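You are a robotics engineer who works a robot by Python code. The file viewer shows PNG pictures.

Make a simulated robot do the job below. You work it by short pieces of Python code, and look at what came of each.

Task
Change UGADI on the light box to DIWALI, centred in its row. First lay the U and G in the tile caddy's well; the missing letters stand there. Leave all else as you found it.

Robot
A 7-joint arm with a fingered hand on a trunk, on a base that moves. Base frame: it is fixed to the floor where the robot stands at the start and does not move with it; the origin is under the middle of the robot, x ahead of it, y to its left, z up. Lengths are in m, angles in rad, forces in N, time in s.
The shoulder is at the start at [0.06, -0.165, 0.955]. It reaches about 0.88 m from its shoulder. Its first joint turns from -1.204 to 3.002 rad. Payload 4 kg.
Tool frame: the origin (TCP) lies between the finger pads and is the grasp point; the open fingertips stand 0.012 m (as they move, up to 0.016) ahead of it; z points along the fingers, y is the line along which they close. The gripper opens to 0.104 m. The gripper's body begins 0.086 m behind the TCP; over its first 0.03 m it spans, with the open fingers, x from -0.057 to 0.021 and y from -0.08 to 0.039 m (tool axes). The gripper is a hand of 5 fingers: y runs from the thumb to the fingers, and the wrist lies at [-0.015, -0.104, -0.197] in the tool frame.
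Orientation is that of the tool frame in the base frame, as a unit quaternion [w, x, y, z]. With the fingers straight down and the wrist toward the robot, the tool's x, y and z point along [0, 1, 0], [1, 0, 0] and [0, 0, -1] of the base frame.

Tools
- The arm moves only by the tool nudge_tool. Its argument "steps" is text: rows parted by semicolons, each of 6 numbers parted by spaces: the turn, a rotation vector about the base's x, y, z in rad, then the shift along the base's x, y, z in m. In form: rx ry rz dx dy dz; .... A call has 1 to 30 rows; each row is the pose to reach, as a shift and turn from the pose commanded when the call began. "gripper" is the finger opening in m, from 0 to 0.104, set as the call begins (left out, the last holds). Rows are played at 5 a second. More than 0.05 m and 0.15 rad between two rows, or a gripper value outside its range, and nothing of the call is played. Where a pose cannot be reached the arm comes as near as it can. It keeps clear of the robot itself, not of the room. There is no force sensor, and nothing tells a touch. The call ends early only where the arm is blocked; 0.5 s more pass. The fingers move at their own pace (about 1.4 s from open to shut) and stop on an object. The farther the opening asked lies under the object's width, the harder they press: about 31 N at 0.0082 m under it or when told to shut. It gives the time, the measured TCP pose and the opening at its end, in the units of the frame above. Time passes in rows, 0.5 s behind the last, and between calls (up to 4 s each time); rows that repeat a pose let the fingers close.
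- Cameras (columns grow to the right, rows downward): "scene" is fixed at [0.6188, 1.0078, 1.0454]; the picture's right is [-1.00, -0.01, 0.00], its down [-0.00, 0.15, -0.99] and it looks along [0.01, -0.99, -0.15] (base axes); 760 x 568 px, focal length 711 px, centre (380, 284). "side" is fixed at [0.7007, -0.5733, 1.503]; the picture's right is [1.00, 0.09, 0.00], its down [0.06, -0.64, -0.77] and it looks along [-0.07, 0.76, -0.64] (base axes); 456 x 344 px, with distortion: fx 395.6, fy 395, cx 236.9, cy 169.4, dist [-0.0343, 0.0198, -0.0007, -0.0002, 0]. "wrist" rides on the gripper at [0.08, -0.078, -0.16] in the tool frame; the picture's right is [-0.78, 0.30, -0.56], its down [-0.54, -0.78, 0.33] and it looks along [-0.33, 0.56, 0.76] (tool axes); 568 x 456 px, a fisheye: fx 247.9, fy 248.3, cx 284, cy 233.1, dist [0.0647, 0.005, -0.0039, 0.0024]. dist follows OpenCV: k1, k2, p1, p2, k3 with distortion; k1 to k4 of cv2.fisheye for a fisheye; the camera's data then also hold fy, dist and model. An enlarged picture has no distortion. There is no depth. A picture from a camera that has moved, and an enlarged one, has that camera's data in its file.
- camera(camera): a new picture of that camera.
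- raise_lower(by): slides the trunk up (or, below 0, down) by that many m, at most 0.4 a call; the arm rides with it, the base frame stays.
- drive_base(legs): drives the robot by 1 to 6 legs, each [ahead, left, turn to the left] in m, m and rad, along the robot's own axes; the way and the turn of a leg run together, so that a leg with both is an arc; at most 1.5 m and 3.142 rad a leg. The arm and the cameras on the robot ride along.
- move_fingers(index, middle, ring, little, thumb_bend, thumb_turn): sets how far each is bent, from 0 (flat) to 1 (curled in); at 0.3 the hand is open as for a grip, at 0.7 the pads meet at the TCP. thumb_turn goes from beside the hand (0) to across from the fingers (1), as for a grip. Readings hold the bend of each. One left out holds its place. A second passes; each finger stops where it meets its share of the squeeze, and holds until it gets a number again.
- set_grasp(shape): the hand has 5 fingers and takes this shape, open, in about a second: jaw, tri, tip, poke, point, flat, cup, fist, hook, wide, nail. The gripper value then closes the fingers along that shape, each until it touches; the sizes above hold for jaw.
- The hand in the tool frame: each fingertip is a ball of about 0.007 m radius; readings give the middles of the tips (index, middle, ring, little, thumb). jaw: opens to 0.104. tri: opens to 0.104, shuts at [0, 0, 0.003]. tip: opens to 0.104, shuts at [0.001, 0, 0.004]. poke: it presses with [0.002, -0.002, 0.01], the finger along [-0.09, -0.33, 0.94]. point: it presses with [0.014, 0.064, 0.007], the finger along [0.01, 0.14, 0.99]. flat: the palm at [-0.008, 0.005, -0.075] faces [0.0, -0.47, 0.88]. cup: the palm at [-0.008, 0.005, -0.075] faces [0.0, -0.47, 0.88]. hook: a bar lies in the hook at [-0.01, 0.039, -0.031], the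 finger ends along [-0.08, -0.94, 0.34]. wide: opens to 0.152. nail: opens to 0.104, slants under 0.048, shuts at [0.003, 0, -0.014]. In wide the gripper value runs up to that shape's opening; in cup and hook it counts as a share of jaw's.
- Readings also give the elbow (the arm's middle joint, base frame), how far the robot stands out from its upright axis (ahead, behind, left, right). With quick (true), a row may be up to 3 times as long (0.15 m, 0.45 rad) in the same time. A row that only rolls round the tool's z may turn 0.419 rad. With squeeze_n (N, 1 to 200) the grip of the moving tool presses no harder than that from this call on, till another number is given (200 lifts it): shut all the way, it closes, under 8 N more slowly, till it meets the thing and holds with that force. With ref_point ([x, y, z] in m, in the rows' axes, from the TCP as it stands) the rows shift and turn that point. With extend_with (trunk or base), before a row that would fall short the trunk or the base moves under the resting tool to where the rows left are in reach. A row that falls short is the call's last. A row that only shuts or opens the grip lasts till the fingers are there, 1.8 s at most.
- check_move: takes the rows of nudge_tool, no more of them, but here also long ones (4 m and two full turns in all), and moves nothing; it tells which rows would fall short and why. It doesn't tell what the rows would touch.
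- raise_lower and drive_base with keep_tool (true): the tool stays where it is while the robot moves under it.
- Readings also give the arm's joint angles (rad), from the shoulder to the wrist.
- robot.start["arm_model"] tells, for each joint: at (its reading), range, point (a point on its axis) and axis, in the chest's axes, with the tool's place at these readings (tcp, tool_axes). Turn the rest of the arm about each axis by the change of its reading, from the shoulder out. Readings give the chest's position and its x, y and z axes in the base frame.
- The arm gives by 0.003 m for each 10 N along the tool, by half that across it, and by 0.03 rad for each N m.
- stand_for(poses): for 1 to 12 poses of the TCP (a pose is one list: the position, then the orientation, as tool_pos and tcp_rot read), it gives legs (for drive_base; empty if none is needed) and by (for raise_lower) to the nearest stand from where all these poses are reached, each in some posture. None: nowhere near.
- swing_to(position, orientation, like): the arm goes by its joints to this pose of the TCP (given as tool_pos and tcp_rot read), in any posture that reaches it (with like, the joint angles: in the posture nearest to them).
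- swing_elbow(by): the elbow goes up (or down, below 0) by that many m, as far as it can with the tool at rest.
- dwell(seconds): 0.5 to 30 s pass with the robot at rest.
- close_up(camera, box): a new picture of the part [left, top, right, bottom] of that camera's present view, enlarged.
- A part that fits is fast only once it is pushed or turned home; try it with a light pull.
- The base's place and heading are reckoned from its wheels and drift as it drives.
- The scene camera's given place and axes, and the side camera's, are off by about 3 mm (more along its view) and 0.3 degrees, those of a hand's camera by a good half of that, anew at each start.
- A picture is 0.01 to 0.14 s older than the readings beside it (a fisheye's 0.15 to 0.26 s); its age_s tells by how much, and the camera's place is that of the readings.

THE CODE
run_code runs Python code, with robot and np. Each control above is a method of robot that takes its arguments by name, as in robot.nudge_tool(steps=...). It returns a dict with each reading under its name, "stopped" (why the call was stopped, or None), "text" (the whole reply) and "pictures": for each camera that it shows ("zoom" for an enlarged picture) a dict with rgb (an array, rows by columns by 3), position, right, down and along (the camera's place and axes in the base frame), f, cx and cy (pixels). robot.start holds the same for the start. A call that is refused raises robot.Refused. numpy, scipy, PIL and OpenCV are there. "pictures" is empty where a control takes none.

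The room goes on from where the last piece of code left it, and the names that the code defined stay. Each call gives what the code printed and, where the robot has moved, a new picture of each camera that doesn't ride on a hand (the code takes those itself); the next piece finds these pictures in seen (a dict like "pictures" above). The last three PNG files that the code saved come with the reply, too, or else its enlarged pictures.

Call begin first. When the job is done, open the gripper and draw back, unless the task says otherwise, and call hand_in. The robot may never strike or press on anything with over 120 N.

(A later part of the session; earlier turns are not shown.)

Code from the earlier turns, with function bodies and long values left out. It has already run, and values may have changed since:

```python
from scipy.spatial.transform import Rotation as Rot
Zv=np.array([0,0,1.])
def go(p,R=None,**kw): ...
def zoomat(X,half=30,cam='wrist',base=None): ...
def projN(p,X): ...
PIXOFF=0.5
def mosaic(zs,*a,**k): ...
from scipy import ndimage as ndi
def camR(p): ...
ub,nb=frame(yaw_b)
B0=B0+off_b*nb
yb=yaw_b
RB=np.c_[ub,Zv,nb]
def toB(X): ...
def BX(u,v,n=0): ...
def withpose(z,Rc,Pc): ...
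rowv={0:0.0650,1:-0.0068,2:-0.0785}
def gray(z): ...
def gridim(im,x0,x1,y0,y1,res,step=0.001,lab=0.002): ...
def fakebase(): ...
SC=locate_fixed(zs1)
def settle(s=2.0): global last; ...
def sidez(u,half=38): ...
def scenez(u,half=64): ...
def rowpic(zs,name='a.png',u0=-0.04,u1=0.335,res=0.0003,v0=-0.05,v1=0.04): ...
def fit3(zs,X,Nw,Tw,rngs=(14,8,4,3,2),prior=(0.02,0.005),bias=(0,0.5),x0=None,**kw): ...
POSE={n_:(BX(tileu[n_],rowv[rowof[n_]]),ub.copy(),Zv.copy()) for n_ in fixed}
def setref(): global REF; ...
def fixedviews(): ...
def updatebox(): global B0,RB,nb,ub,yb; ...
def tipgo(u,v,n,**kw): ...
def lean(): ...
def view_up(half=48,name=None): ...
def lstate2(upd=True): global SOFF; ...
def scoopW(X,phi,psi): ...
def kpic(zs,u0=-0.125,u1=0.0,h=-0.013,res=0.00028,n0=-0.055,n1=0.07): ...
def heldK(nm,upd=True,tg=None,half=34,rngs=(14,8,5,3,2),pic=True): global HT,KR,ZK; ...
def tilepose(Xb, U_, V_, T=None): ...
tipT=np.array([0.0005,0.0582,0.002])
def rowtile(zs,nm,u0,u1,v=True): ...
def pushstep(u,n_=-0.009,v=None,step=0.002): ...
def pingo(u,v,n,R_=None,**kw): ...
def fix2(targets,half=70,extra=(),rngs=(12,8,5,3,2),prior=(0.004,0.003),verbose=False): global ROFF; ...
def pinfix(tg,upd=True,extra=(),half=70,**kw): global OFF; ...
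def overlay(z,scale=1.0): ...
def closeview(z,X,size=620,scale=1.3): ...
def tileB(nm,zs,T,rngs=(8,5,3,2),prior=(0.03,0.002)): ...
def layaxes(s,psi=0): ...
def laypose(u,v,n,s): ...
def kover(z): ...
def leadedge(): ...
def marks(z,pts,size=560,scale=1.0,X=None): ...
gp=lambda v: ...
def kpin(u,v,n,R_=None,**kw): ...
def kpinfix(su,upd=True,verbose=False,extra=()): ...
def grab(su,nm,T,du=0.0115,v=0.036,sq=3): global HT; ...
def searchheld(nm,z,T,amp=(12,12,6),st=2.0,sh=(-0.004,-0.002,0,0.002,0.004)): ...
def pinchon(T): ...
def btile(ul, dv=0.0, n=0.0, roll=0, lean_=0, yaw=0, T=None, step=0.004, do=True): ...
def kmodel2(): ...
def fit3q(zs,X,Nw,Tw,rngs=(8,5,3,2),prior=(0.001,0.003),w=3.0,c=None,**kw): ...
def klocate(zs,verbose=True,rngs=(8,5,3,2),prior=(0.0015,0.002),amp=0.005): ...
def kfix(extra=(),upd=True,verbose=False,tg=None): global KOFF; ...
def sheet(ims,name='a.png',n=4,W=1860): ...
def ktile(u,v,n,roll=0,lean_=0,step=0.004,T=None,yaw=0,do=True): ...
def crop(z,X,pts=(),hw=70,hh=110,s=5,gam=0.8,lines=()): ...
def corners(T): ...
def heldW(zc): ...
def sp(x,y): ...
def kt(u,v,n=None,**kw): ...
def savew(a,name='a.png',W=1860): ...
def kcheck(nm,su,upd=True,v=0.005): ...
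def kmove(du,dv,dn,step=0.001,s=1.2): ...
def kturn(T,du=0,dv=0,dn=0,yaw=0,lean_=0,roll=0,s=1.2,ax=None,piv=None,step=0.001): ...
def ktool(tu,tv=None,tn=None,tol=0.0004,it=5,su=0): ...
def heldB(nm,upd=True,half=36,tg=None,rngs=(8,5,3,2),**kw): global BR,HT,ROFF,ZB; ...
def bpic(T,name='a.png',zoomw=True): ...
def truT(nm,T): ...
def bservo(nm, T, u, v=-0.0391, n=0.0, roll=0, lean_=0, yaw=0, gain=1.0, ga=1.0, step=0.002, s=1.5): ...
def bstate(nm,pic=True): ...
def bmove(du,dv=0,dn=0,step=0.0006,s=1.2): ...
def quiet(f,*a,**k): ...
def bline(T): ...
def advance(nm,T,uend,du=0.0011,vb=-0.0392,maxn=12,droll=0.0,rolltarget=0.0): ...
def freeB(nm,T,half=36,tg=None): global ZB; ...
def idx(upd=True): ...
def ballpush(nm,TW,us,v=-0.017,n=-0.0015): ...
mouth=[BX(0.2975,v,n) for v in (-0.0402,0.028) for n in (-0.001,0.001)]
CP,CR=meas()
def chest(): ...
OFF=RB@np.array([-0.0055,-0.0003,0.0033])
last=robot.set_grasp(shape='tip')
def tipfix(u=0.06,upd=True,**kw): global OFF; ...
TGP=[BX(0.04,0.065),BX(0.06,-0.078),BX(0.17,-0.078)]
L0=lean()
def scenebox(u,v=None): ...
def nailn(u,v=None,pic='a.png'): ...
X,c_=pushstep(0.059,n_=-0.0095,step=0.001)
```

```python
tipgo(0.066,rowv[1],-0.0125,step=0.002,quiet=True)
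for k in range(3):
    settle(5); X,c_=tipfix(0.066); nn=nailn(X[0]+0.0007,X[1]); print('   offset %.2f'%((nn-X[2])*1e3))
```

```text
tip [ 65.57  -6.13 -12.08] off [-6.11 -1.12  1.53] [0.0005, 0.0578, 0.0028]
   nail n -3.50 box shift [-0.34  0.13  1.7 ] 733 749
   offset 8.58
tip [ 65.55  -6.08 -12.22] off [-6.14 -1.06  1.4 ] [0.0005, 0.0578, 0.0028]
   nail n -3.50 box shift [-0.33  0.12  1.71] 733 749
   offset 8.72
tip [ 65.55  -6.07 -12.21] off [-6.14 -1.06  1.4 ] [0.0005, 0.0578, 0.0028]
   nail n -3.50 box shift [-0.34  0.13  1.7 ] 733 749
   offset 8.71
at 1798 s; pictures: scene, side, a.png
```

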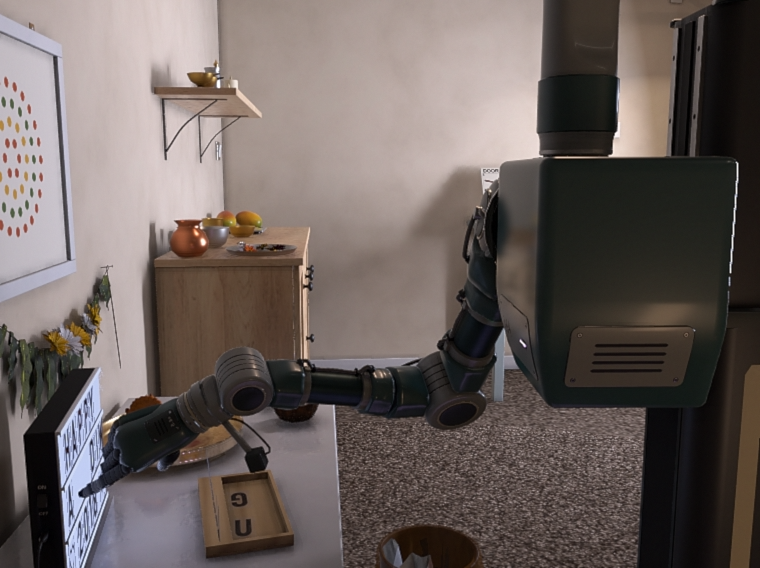

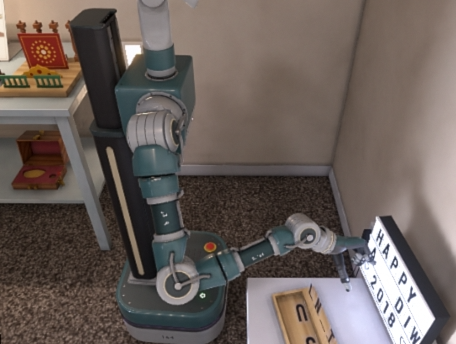

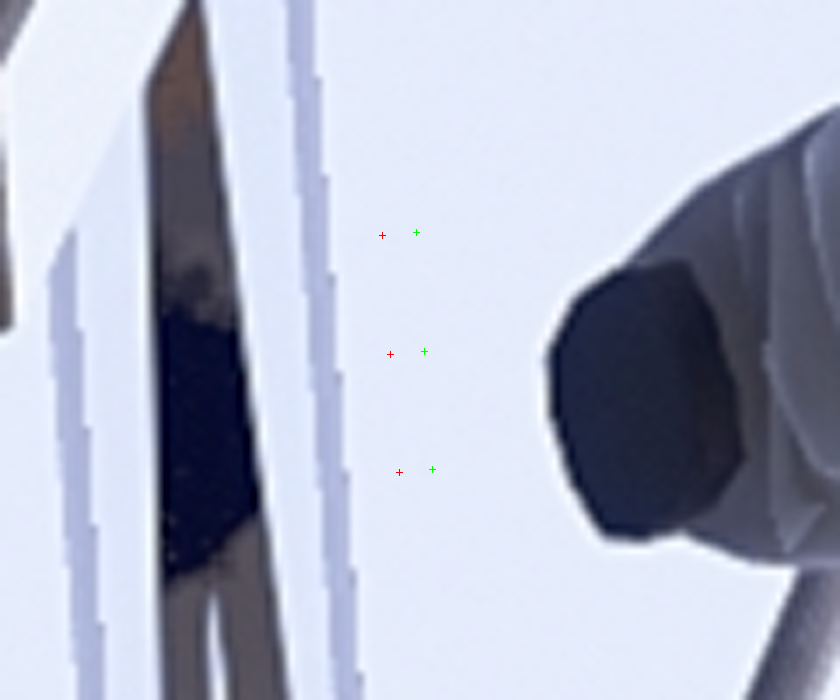

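```python
go(CP,hold=1,quiet=True,squeeze_n=3); settle(1)
def nstep(du,dn,dv=0,s=1.5,step=0.0005):
    bmove(du,dv,dn,step=step,s=s); X,c_=tipfix(toB(CP+CR@tipT+OFF)[0]); nn=nailn(X[0]+0.0007,X[1]); return X,c_,nn
X,c_,nn=nstep(-0.002,0.0012,-0.0005)
for k in range(7):
    if nn>-0.0001 or X[0]<0.0565: break
    X,c_,nn=nstep(-0.001,min(0.0006,0.6*(0.0003-nn)))
```

```text
tip [ 64.44  -6.86 -11.15] off [-5.25 -1.34  1.27] [0.0005, 0.0578, 0.0028]
   nail n -2.70 box shift [-0.27  0.08  1.74] 703 719
tip [ 63.01  -7.3  -10.47] off [-5.68 -1.79  1.34] [0.0005, 0.0578, 0.0028]
   nail n -1.90 box shift [-0.26  0.08  1.76] 690 707
tip [62.71 -7.01 -8.91] off [-4.98 -1.5   2.3 ] [0.0005, 0.0578, 0.0028]
   nail n -0.35 box shift [ 0.12 -0.09  1.83] 694 708
tip [61.26 -6.37 -8.21] off [-5.42 -0.85  2.61] [0.0005, 0.0578, 0.0028]
   nail n 0.40 box shift [ 0.15 -0.1   1.85] 697 716
at 1816 s; pictures: scene, side, a.png
```

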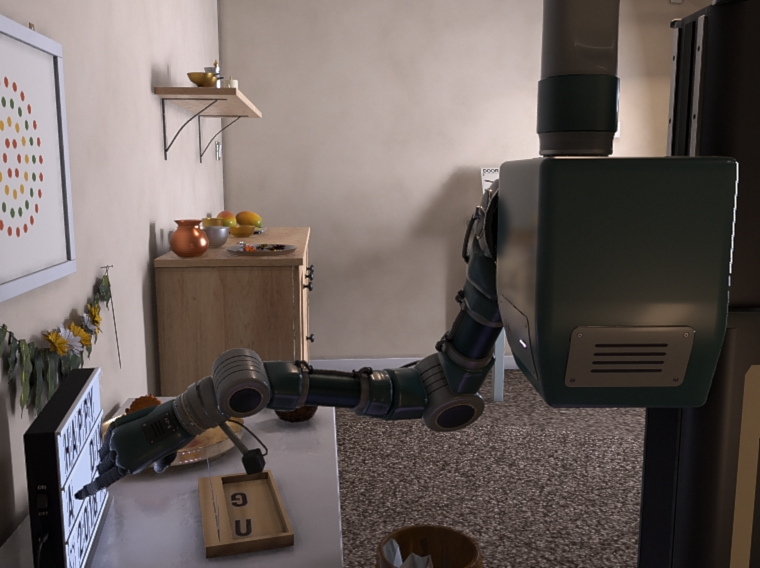

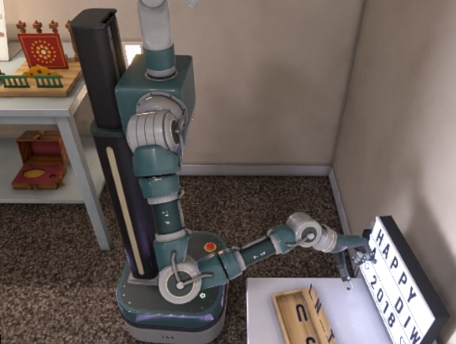

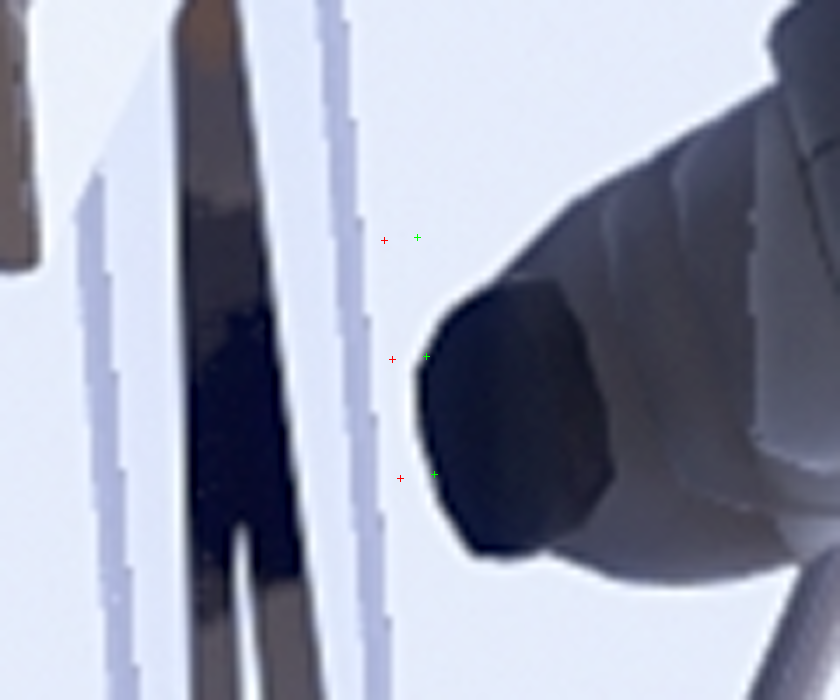

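```python
def nrun(nm,X,nn,uend,du=0.002,maxn=10,ntg=0.0003,c0=None):
    a_=c0
    for k in range(maxn):
        if X[0]<=uend+0.0003: break
        X,c_,nn=nstep(-min(du,X[0]-uend),float(np.clip(0.4*(ntg-nn),-0.0003,0.0003)),float(np.clip(0.3*(-0.0075-X[1]),-0.0003,0.0003)),step=0.0007)
        a_=rowtile(c_[3:4],nm,max(-0.004,X[0]-0.032),X[0]-0.010)
        if nn<-0.0013 or a_+0.017>X[0]+0.003: print('stop'); break
    return X,c_,nn,a_
X,c_,nn,a_=nrun('A',X,nn,0.049)
```

```text
tip [58.88 -6.34 -8.75] off [-5.81 -0.52  2.12] [0.0005, 0.0578, 0.0028]
   nail n -0.05 box shift [-0.13  0.03  1.82] 693 709
A c [36.37 -7.1   0.55] roll 0.02 yaw 0.03 lean 0.06 154 154
tip [56.98 -6.94 -8.97] off [-5.7  -0.82  1.75] [0.0005, 0.0578, 0.0028]
   nail n -0.35 box shift [-0.41  0.15  1.77] 688 698
A c [36.42 -7.12  0.59] roll -0.01 yaw 0.06 lean 0.05 150 150
tip [54.32 -7.32 -9.08] off [-6.36 -1.04  1.38] [0.0005, 0.0578, 0.0028]
   nail n -0.45 box shift [-0.54  0.19  1.77] 680 691
A c [36.45 -7.18  0.71] roll -0.05 yaw 0.12 lean 0.04 138 138
tip [52.81 -7.87 -9.22] off [-5.88 -1.53  0.95] [0.0005, 0.0578, 0.0028]
   nail n -0.55 box shift [-0.68  0.26  1.75] 684 697
A c [36.41 -7.05  0.42] roll -0.02 yaw 0.10 lean -0.00 133 134
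tip [51.09 -6.67 -8.7 ] off [-5.6  -0.44  1.16] [0.0005, 0.0578, 0.0028]
   nail n 0.05 box shift [-0.86  0.34  1.73] 682 696
A c [34.59 -7.08  0.57] roll -0.01 yaw 0.25 lean 0.03 136 137
tip [49.36 -7.56 -8.62] off [-5.33 -1.08  1.15] [0.0005, 0.0578, 0.0028]
   nail n 0.00 box shift [-0.75  0.27  1.78] 671 683
A c [32.86 -7.24  0.75] roll -0.02 yaw 0.09 lean 0.03 135 135
tip [49.37 -7.48 -8.66] off [-4.95 -1.02  0.99] [0.0005, 0.0578, 0.0028]
   nail n 0.00 box shift [-0.73  0.26  1.78] 671 681
A c [32.88 -7.07  0.5 ] roll -0.02 yaw 0.08 lean 0.02 135 135
tip [48.03 -7.1  -8.76] off [-5.92 -0.64  0.76] [0.0005, 0.0578, 0.0028]
   nail n 0.00 box shift [-0.72  0.26  1.79] 672 679
A c [31.97 -6.98  0.43] roll -0.01 yaw 0.08 lean 0.04 134 135
at 1847 s; pictures: scene, side, a.png
```

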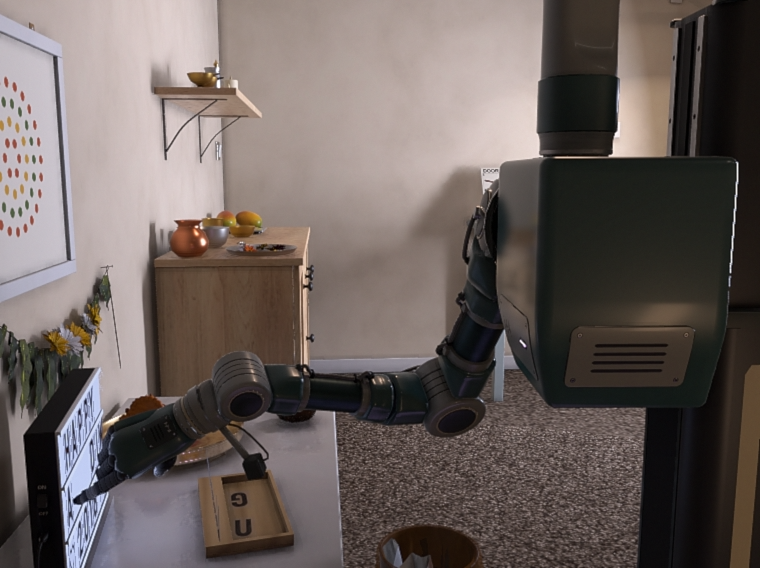

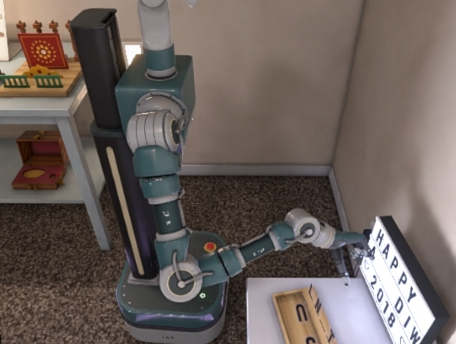

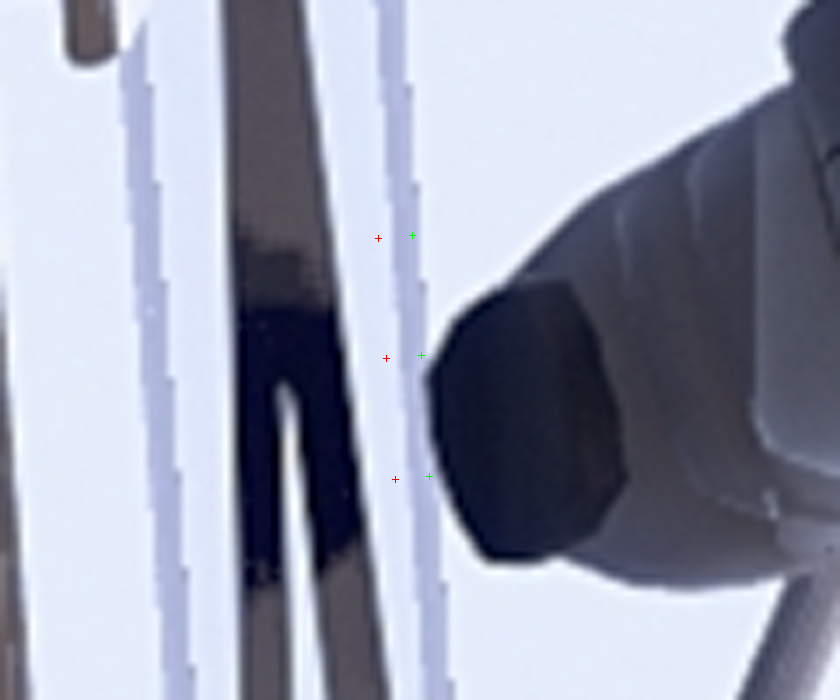

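```python
X,c_,nn,a_=nrun('A',X,nn,0.026,du=0.003,ntg=0.00005)
```

```text
tip [45.65 -8.47 -8.44] off [-5.3  -1.88  1.06] [0.0005, 0.0578, 0.0028]
   nail n 0.30 box shift [-0.86  0.33  1.79] 677 684
A c [28.97 -6.95  0.3 ] roll -0.03 yaw 0.22 lean 0.09 134 135
tip [42.31 -7.98 -8.12] off [-5.64 -1.69  1.49] [0.0005, 0.0578, 0.0028]
   nail n 0.55 box shift [-0.85  0.31  1.81] 680 687
A c [25.31 -7.13  0.58] roll -0.03 yaw 0.11 lean -0.00 134 134
tip [39.7  -7.4  -8.99] off [-5.26 -1.25  0.81] [0.0005, 0.0578, 0.0028]
   nail n -0.35 box shift [-0.79  0.28  1.85] 673 682
A c [23.96 -7.14  0.65] roll -0.03 yaw 0.10 lean 0.03 133 133
tip [37.19 -7.62 -9.49] off [-4.76 -1.44  0.16] [0.0005, 0.0578, 0.0028]
   nail n -0.85 box shift [-0.85  0.33  1.86] 673 678
A c [23.97 -7.    0.33] roll -0.01 yaw 0.05 lean 0.01 124 125
stop
at 1865 s; pictures: scene, side, a.png
```

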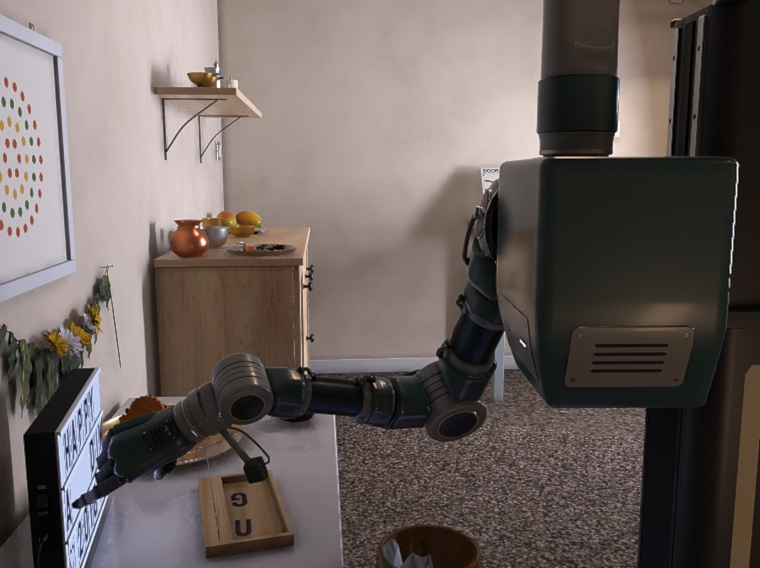

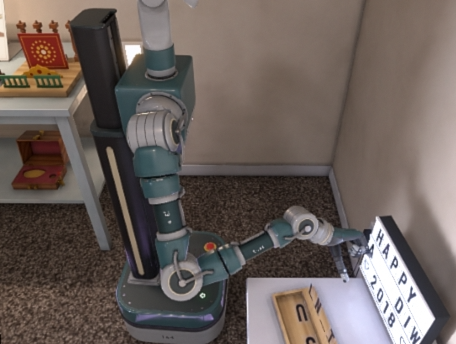

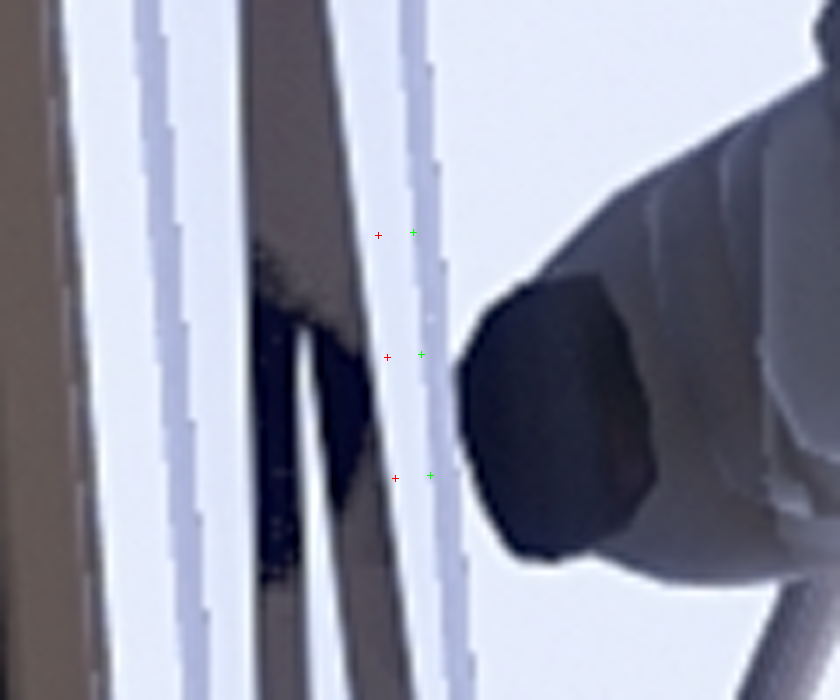

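```python
def nstep(du,dn,dv=0,s=1.5,step=0.0005,verbose=False):
    bmove(du,dv,dn,step=step,s=s)
    X,c_=quiet(tipfix,toB(CP+CR@tipT+OFF)[0]); nn=quiet(nailn,X[0]+0.0007,X[1])
    print('tip',(X*1e3).round(2),'nail n %.2f'%(nn*1e3),'off',(OFF@RB*1e3).round(2),'finger',last['fingertips'][0][1]); return X,c_,nn
def engage(X,ue,ntg=0.0003):
    bmove(0,0,-0.0012,s=0.3); X,c_,nn=nstep(ue+0.007-X[0],-0.0003,step=0.0015)
    for k in range(8):
        if nn>ntg-0.00035: break
        X,c_,nn=nstep(-0.001 if X[0]>ue+0.0022 else 0,min(0.0006,0.55*(ntg-nn)))
    return X,c_,nn
def nrun(nm,X,nn,uend,du=0.002,maxn=10,ntg=0.0003,ff=0.03):
    for k in range(maxn):
        if X[0]<=uend+0.0003: break
        st=min(du,X[0]-uend)
        X,c_,nn=nstep(-st,float(np.clip(0.4*(ntg-nn),-0.0002,0.0003))+ff*st,float(np.clip(0.3*(-0.0075-X[1]),-0.0003,0.0003)),step=0.0007)
        a_=rowtile(c_[3:4],nm,max(-0.004,X[0]-0.032),X[0]-0.010)
        if nn<-0.0013 or a_+0.017>X[0]+0.0028: print('stop'); break
    return X,c_,nn,a_
X,c_,nn=engage(X,a_+0.017)
X,c_,nn,a_=nrun('A',X,nn,0.027,du=0.003)
```

```text
Traceback (most recent call last):
  File "code217", line 19, in <module>
    X,c_,nn=engage(X,a_+0.017)
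            ~~~~~~^^^^^^^^^^^^
  File "code217", line 6, in engage
    bmove(0,0,-0.0012,s=0.3); X,c_,nn=nstep(ue+0.007-X[0],-0.0003,step=0.0015)
    ~~~~~^^^^^^^^^^^^^^^^^^^
  File "code193", line 1, in bmove
    def bmove(du,dv=0,dn=0,step=0.0006,s=1.2): go(CP+du*ub+dv*Zv+dn*nb,step=step,quiet=True); settle(s)
                                                                                              ~~~~~~^^^
  File "code34", line 4, in settle
    last=robot.dwell(seconds=s)
Refused: 0.3 is not a number from 0.5 to 30
at 1868 s; pictures: scene, side
```

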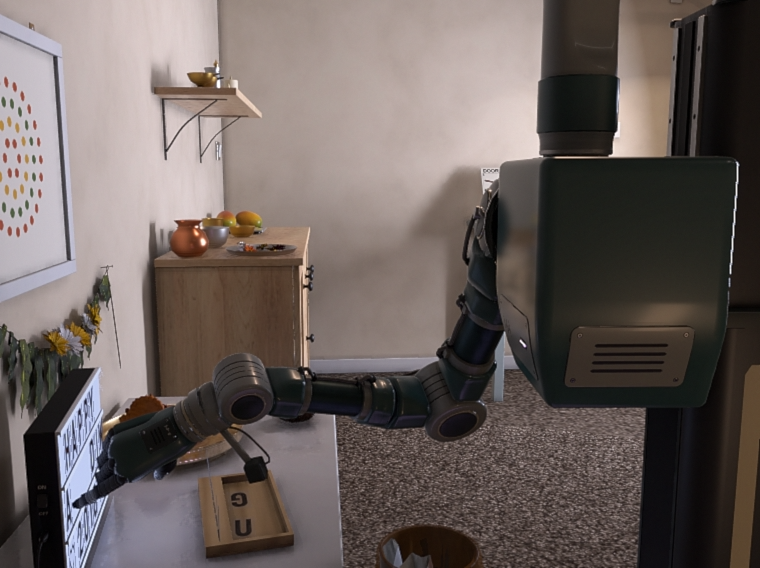

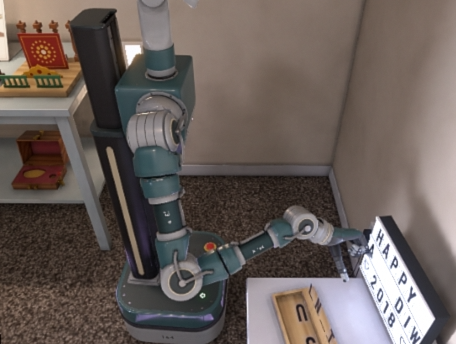

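```python
def engage(X,ue,ntg=0.0003,back=-0.0012):
    if back: bmove(0,0,back,s=0.5)
    X,c_,nn=nstep(ue+0.007-X[0],-0.0003,step=0.0015)
    for k in range(8):
        if nn>ntg-0.00035: break
        X,c_,nn=nstep(-0.001 if X[0]>ue+0.0022 else 0,min(0.0006,0.55*(ntg-nn)))
    return X,c_,nn
X,c_,nn=engage(X,a_+0.017,back=0)
X,c_,nn,a_=nrun('A',X,nn,0.027,du=0.003)
```

```text
tip [47.63 -7.61 -9.04] nail n -0.50 off [-5.1  -1.43  2.1 ] finger 0.0578
tip [ 46.14  -8.23 -10.09] nail n -1.50 off [-5.59 -2.05  0.61] finger 0.0578
tip [45.77 -7.67 -8.47] nail n 0.10 off [-4.96 -1.49  1.64] finger 0.0578
tip [41.88 -7.14 -8.12] nail n 0.50 off [-5.86 -1.01  1.81] finger 0.0578
A c [23.95 -7.08  0.48] roll -0.02 yaw 0.08 lean -0.00 138 138
    fit n 1168/1230 rms 0.33 [ 1.74 -3.16 -7.03  0.69 -0.89  0.86] sd [0.17 0.57 0.2  0.05 0.01 0.02]
tip [39.23 -7.68 -9.93] nail n -0.40 off [-5.5  -1.44 -0.01] finger 0.0578
A c [23.92 -7.46 -0.27] roll 0.03 yaw 0.17 lean 0.01 133 134
tip [36.63 -7.4  -9.87] nail n -1.85 off [-5.11 -1.21 -0.32] finger 0.0563
A c [23.95 -7.12  0.64] roll 0.00 yaw 0.06 lean 0.03 126 126
stop
at 1893 s; pictures: scene, side, a.png
```

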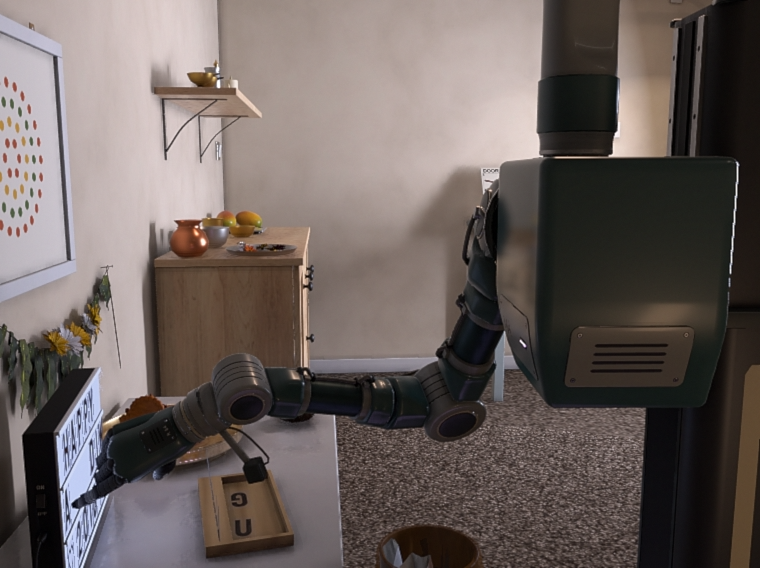

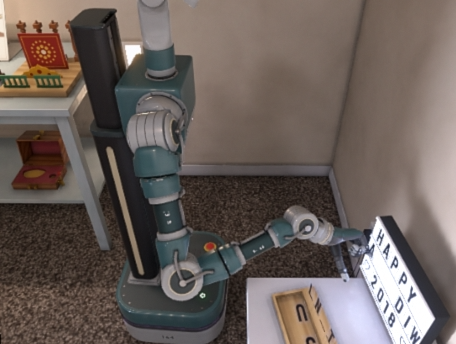

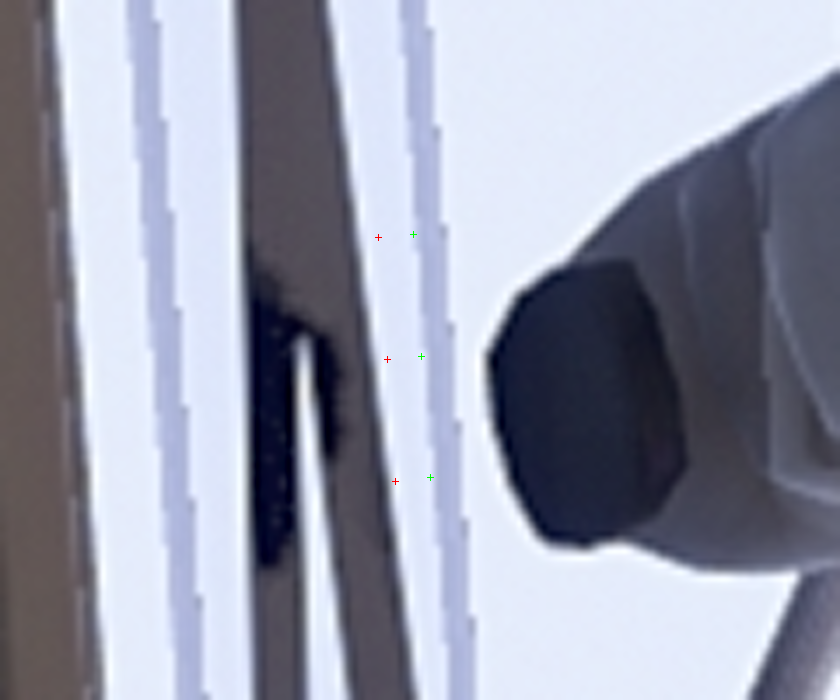

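```python
nailn(X[0]+0.0007,X[1],pic=None); print(lean()-L0)
bmove(0.0,0,-0.003,step=0.001,s=0.5); bmove(0.02,0,-0.008,step=0.003,s=2)
X,c_=tipfix(0.056); nailn(X[0],X[1],pic=None); print(lean()-L0)
b=fakebase(); zz=[withpose(zoomat(P_-OFF,half=24,base=b),camR(c_[0]),c_[0]['position']) for P_ in (BX(0.007,0.022),BX(0.007,-0.036),BX(0.04,-0.036))]
sheet([closeview(z,P_,scale=1.0,size=560) for z,P_ in zip(zz,(BX(0.007,0.022),BX(0.007,-0.036),BX(0.04,-0.036)))]+[closeview(sidez(0.01,half=38),BX(0.01,-0.007),scale=2.2,size=560),closeview(scenez(0.01),BX(0.01,-0.007),scale=1.8,size=560),closeview(c_[3],BX(0.02,-0.007),scale=1.1,size=560)],n=3)
```

```text
nail n -1.60 box shift [-1.75  0.62  2.96] 682 683
5.88
tip [ 56.63  -8.63 -19.91] off [-5.11 -2.44  0.65] [0.0001, 0.0563, 0.0032]
   nail n -3.50 box shift [-1.5   0.53  2.75] 778 784
5.8999999999999995
at 1903 s; pictures: scene, side, a.png
```

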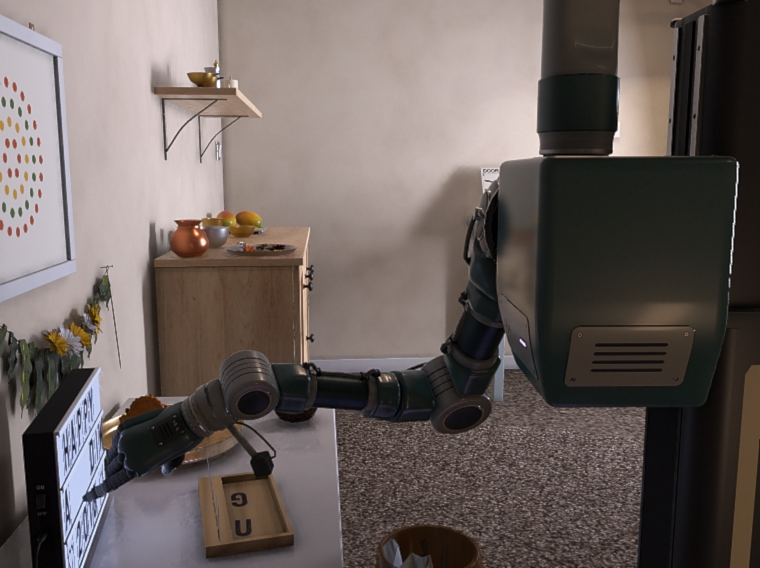

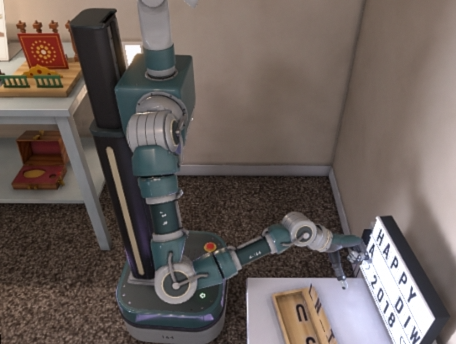

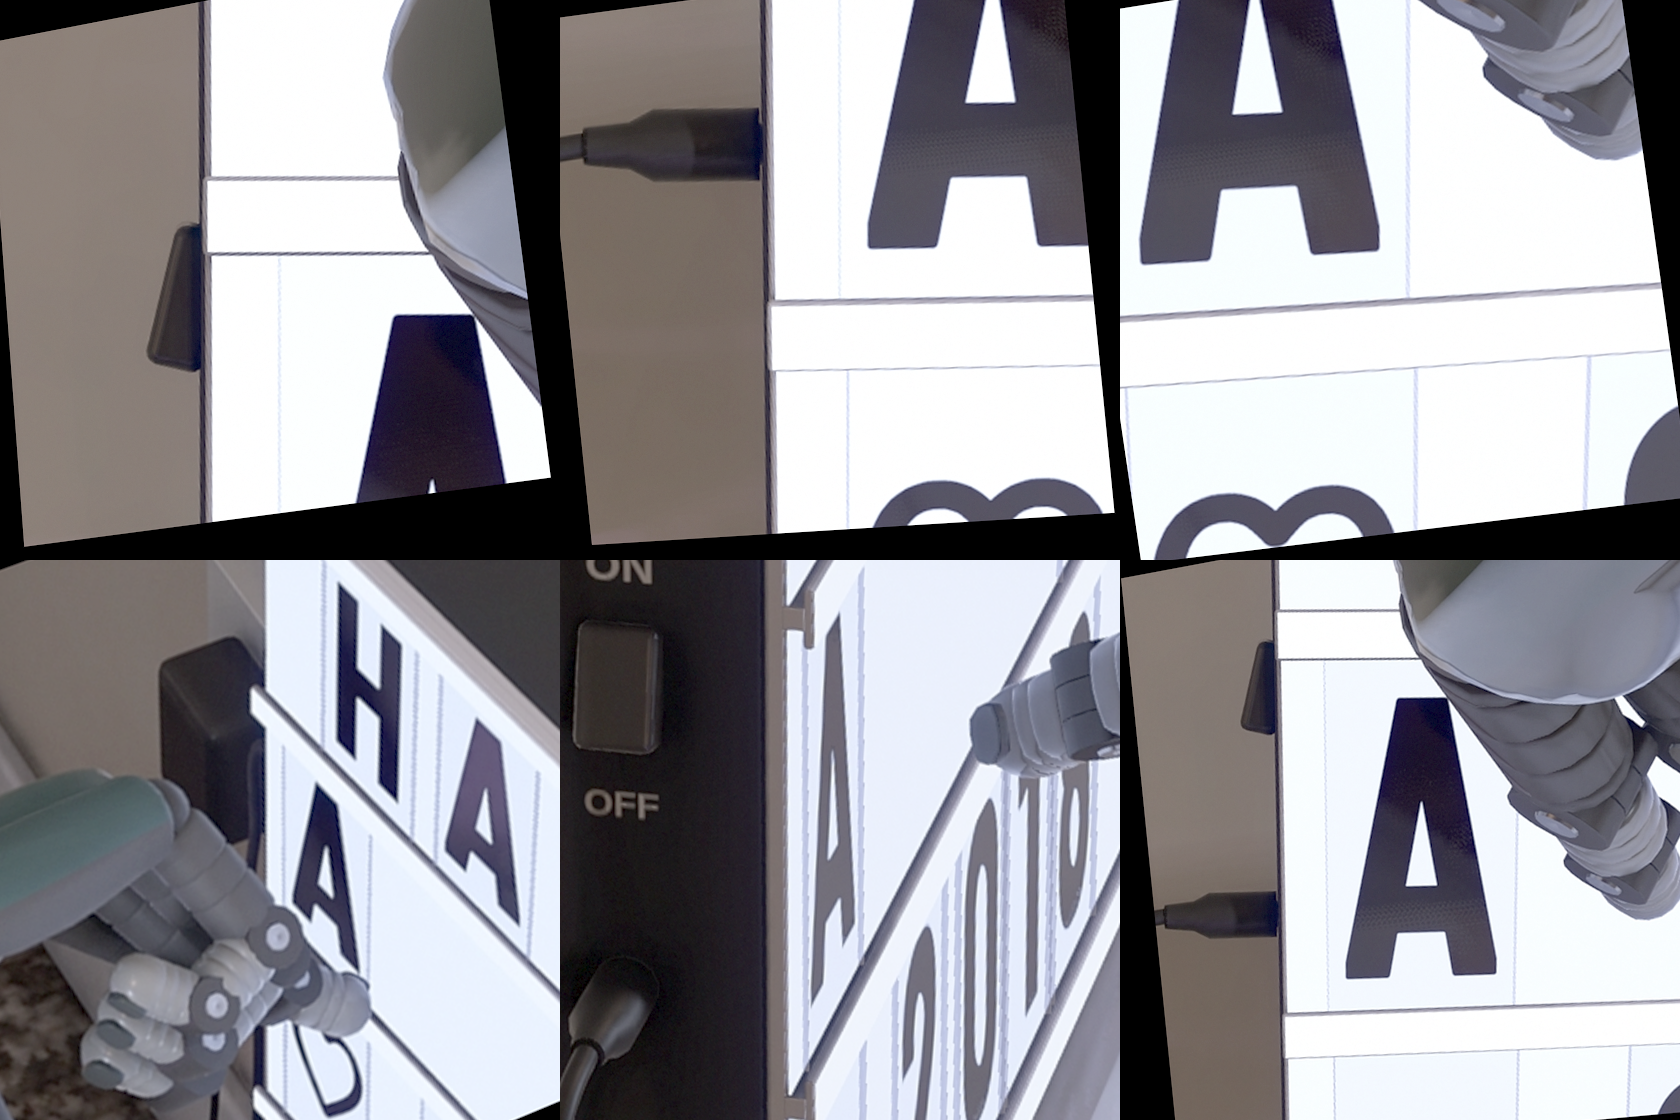

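```python
go(CP+0.07*ub-0.07*nb+0.10*Zv,step=0.015,quiet=True); settle(1.5)
def rebox():
    global L0,mouth,OFF
    zs=fixedviews(); B0o,ybo=B0.copy(),yb; XL=[BX(0,0,0),BX(0.3,0,0)]
    # rigid shift first
    best_=None
    for a in np.arange(-0.001,0.0051,0.001):
        for b_ in np.arange(-0.002,0.0031,0.001):
            x0=np.zeros(7); x0[3:6]=(a+b_)/2*nb; x0[2]=(b_-a)/0.3
            Rm=Rot.from_rotvec(x0[:3]).as_matrix(); c=REF[0].mean(0); Xs=(REF[0][::4]-c)@Rm.T+c+x0[3:6]; sc_=0
            for z in zs[:2]:
                g=gray(z);H,W=g.shape; A=projN(z,Xs+0.001*REF[1][::4]).astype(int);B=projN(z,Xs-0.001*REF[1][::4]).astype(int)
                ok=(A.min(1)>=0)&(B.min(1)>=0)&(A[:,0]<W)&(B[:,0]<W)&(A[:,1]<H)&(B[:,1]<H); sc_+=(g[A[ok,1],A[ok,0]]-g[B[ok,1],B[ok,0]]).sum()
            if best_ is None or sc_>best_[0]: best_=(sc_,x0)
    Rm,t,info=fit3(zs,*REF,prior=(0.02,0.005),rngs=(6,4,3,2),mincon=40,ratio=0.75,x0=best_[1]); print('rigid',info['n'],info['of'],round(info['rms'],2),(info['x'][:6]*1e3).round(2))
    yaw=Rot.from_matrix(Rm).as_rotvec()[2]; c=REF[0].mean(0); sh=Rm@c+t-c; sh[2]=0; Rz=Rot.from_rotvec([0,0,yaw]).as_matrix()
    for k in POSE: O,U_,V_=POSE[k]; POSE[k]=(c+sh+Rz@(O-c),Rz@U_,Rz@V_)
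    setref(); updatebox(); print('ends moved',[((BX(u,0,0)-x)@RB*1e3).round(2) for u,x in zip((0,0.3),XL)])
    mouth=[BX(0.2975,v,n) for v in (-0.0402,0.028) for n in (-0.001,0.001)]; L0=lean(); print('L0',L0); return zs
Xo=BX(0.05,0,0); zs=rebox(); OFF=OFF+(BX(0.05,0,0)-Xo)
s,sh,info=scenebox(0.04); print(sh*1e3)
p,Rt,c_=pinfix(TGP,half=60,verbose=True,extra=[(BX(-0.003,0.015,0.02),20)])
s=withpose(zoomat(BX(0,0.0,0.01),half=64,cam='scene'),*SC)
a=gridim(mosaic([s],BX(-0.003,0,0),nb,Zv,-0.01,0.05,-0.045,0.045,res=0.00012),-0.01,0.05,-0.045,0.045,0.00012,0.001,0.01)
b=gridim(mosaic([c_[3]],BX(0,0,0.02),ub,Zv,-0.02,0.02,-0.045,0.045,res=0.00012),-0.02,0.02,-0.045,0.045,0.00012,0.001,0.01)
savew(np.hstack([(255*(a/255.)**0.6),(255*(b/255.)**0.6)]))
```

```text
rigid 5490 5511 0.18 [  0.91  -0.04 -12.64   1.89   0.89   0.06]
box origin [1015.35  182.44  625.  ] yaw 12.457 resid 0.21
ends moved [array([-0.47,  0.  ,  3.69]), array([-0.44,  0.  , -0.1 ])]
L0 -0.07
[-0.7963  0.3609 -0.1622]
fit n 1750/1810 rms 0.29 [ 0.58  1.58  6.38  0.18 -0.56 -0.69] sd [0.13 0.39 0.19 0.04 0.01 0.03]
pinch [ 161.49   91.22 -134.52] off [-7.3 -1.6  4.8] index [128.1  91.7 -88.6] thumb [ 194.2   93.  -183.7] rot [ 0. -1. -2.]
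at 1910 s; pictures: scene, side, a.png
```

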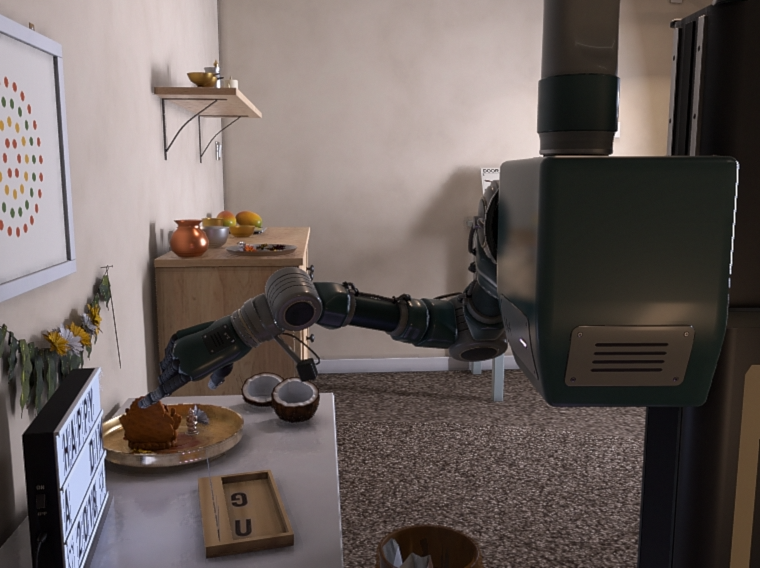

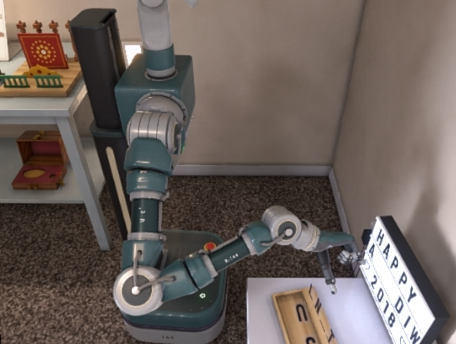

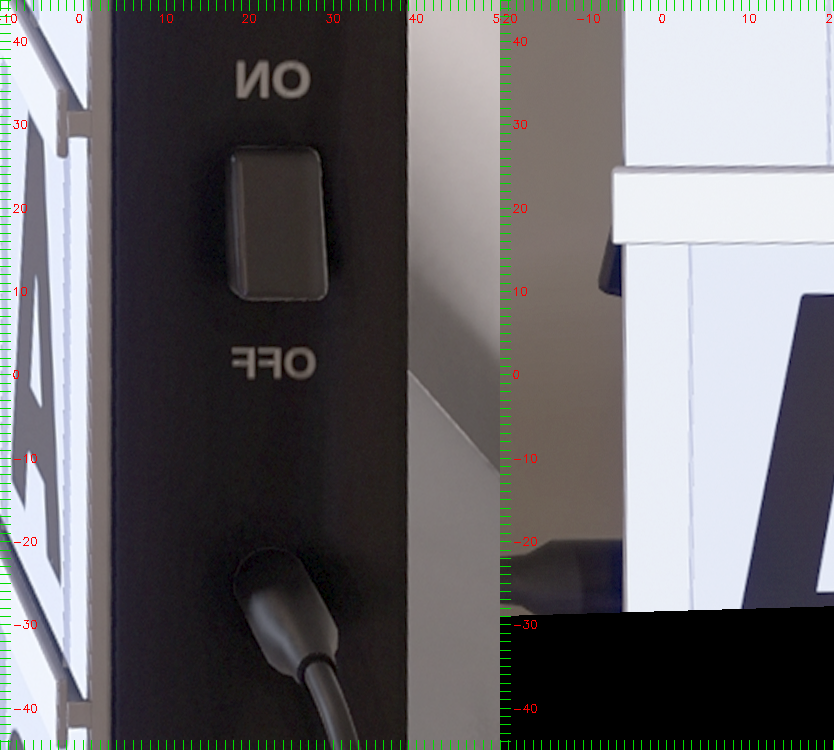

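```python
ROFF=Rot.from_rotvec([0,0,0.001]).as_matrix()
tipgo(0.06,0.0,-0.04,step=0.015,quiet=True); settle(1.5); X,c_=tipfix(0.06)
tipgo(0.053,-0.0075,-0.0125,step=0.004,quiet=True); settle(2); X,c_=tipfix(0.053); nn=nailn(X[0]+0.0007,X[1]); a_=rowtile(c_[3:4],'A',0.015,0.035)
def npush(nm,X,nn,a_,aend,maxn=14,du=0.002):
    for k in range(maxn):
        if a_<=aend+0.0005: break
        gap=X[0]-a_-0.017; dv=float(np.clip(0.3*(-0.0075-X[1]),-0.0003,0.0003))
        if -0.003<nn and nn-X[2]<0.0082:      # finger has drawn back
            print('finger drew back'); X,c_,nn=nstep(max(0,0.004-gap),-0.001-max(0,X[2]+0.009),s=6)
        elif nn<-0.00015:
            if gap<-0.0006: X,c_,nn=nstep(0.002-gap,0,dv)
            else: X,c_,nn=nstep(-0.001 if gap>0.003 else 0,min(0.0006 if nn>-0.002 else 0.001,0.5*(0.0003-nn)),dv)
        else:
            st=min(du,a_-aend+max(gap,0)*0.7); X,c_,nn=nstep(-st,float(np.clip(0.3*(0.0004-nn),-0.0001,0.00015))+0.02*st,dv,step=0.001)
        a_=quiet(rowtile,c_[3:4],nm,max(-0.004,min(a_,X[0]-0.017)-0.006),a_+0.004); print('     %s %.2f gap %.2f'%(nm,a_*1e3,(X[0]-a_-0.017)*1e3))
    return X,c_,nn,a_
X,c_,nn,a_=npush('A',X,nn,a_,0.006,maxn=16)
```

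```text
tip [ 60.94   0.08 -41.71] off [-6.38 -1.53  3.13] [0.0001, 0.0563, 0.0032]
tip [ 52.25  -7.35 -12.34] off [-7.14 -1.38  3.29] [0.0001, 0.0563, 0.0032]
   nail n -3.50 box shift [-1.22  0.57 -0.28] 698 705
A c [24.   -7.15  0.71] roll -0.03 yaw -0.04 lean -0.03 172 172
tip [ 52.09  -7.07 -11.68] nail n -3.30 off [-6.3  -1.05  2.95] finger 0.0563
     A 24.00 gap 11.09
tip [50.83 -6.46 -9.96] nail n -1.55 off [-6.56 -0.31  3.67] finger 0.0563
     A 24.00 gap 9.83
tip [ 50.73  -7.52 -10.01] nail n -1.65 off [-5.66 -1.08  3.02] finger 0.0563
     A 23.98 gap 9.75
tip [50.24 -7.17 -9.37] nail n -0.95 off [-5.14 -0.73  3.06] finger 0.0563
     A 24.02 gap 9.22
tip [48.3  -7.56 -8.32] nail n 0.05 off [-6.09 -1.02  3.51] finger 0.0563
     A 23.94 gap 7.36
tip [46.65 -7.56 -9.1 ] nail n 0.95 off [-5.74 -1.04  2.59] finger 0.0577
     A 23.98 gap 5.67
tip [45.06 -8.11 -9.84] nail n -0.05 off [-5.33 -1.61  1.91] finger 0.0585
     A 23.94 gap 4.12
tip [43.23 -7.29 -9.21] nail n 0.70 off [-5.16 -0.97  2.36] finger 0.0585
     A 24.05 gap 2.18
tip [40.7  -7.52 -9.56] nail n 0.25 off [-5.68 -1.14  2.05] finger 0.0585
     A 23.97 gap -0.27
tip [38.78 -7.83 -9.89] nail n 0.00 off [-5.6  -1.46  1.64] finger 0.0585
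     A 22.92 gap -1.14
tip [37.03 -7.16 -9.56] nail n 0.00 off [-5.35 -0.89  1.82] finger 0.0585
     A 22.90 gap -2.86
tip [ 34.19  -6.5  -10.03] nail n -0.10 off [-6.2  -0.12  1.18] finger 0.058
     A 22.83 gap -5.64
tip [33.49 -7.41 -9.23] nail n -0.40 off [-4.89 -0.74  1.79] finger 0.0566
     A 22.96 gap -6.46
tip [41.56 -7.35 -9.37] nail n 0.05 off [-5.29 -0.64  1.66] finger 0.0581
     A 20.59 gap 3.96
tip [39.46 -7.77 -9.62] nail n -0.15 off [-5.39 -1.02  1.25] finger 0.0581
     A 20.55 gap 1.91
tip [38.11 -7.44 -9.7 ] nail n -0.20 off [-4.74 -0.77  0.99] finger 0.0581
     A 20.57 gap 0.53
at 1980 s; pictures: scene, side, a.png
```

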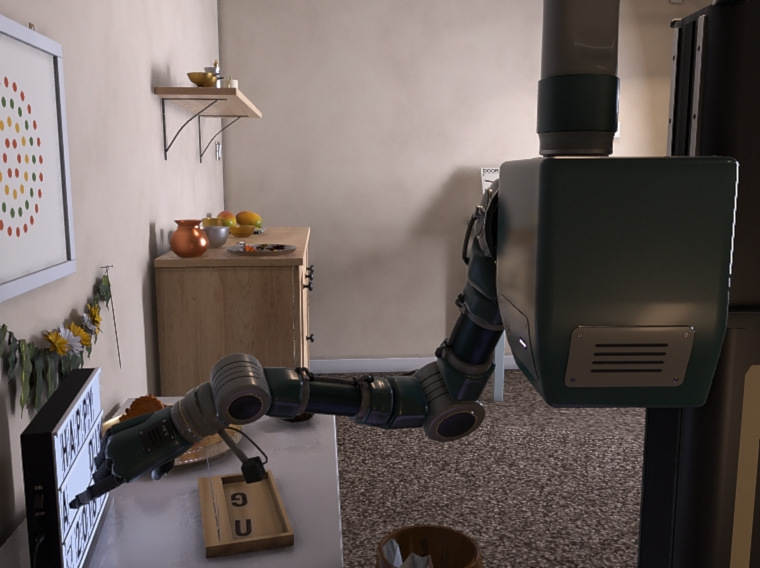

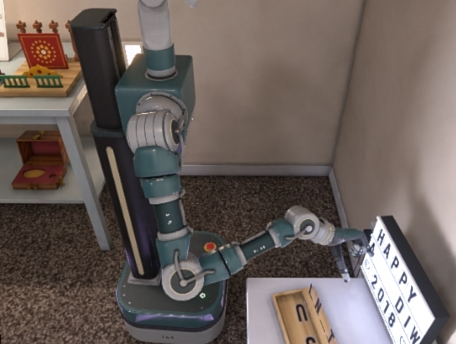

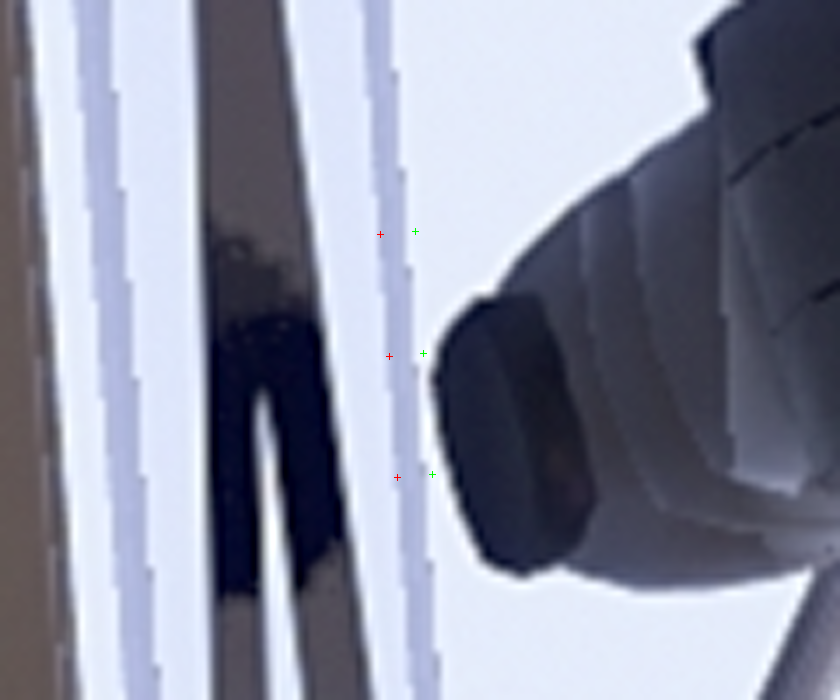

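```python
print(last['fingertips'],last['bend']); nailn(X[0]+0.0007,X[1],pic=None)
im0=[closeview(c_[4],BX(X[0],-0.007,-0.003),scale=1.0,size=560),closeview(scenez(X[0]),BX(X[0],0,-0.02),scale=1.2,size=560),closeview(sidez(X[0]),BX(X[0],0,-0.01),scale=2,size=560)]
bmove(0.0,0,-0.006,step=0.002,s=0.5); bmove(0.01,0,-0.012,step=0.004,s=5)
X,c_=tipfix(0.048); nailn(X[0],X[1],pic=None); print(last['fingertips'],last['bend'])
im0+=[closeview(c_[4],BX(X[0],-0.007,-0.02),scale=1.0,size=560),closeview(scenez(X[0]),BX(X[0],0,-0.038),scale=1.2,size=560),closeview(sidez(X[0]),BX(X[0],0,-0.028),scale=2,size=560)]
sheet(im0,n=3)
```

```text
[[-0.0005, 0.0581, 0.0015], [-0.0077, -0.0038, -0.0475], [-0.0248, -0.0062, -0.056], [-0.0361, -0.0087, -0.0621], [0.0005, -0.0595, 0.0009]] [0.32, 0.93, 0.95, 0.96, 0.35, 0.97]
   nail n -0.20 box shift [-1.88  0.72  1.43] 696 700
tip [ 46.88  -7.05 -26.4 ] off [-5.97 -0.39  2.29] [-0.0005, 0.0581, 0.0015]
   nail n -3.50 box shift [-1.7   0.66  1.41] 765 777
[[-0.0005, 0.0581, 0.0015], [-0.0077, -0.0038, -0.0475], [-0.0248, -0.0062, -0.056], [-0.0361, -0.0087, -0.0621], [0.0005, -0.0595, 0.0009]] [0.32, 0.93, 0.95, 0.96, 0.35, 0.97]
at 1991 s; pictures: scene, side, a.png
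```

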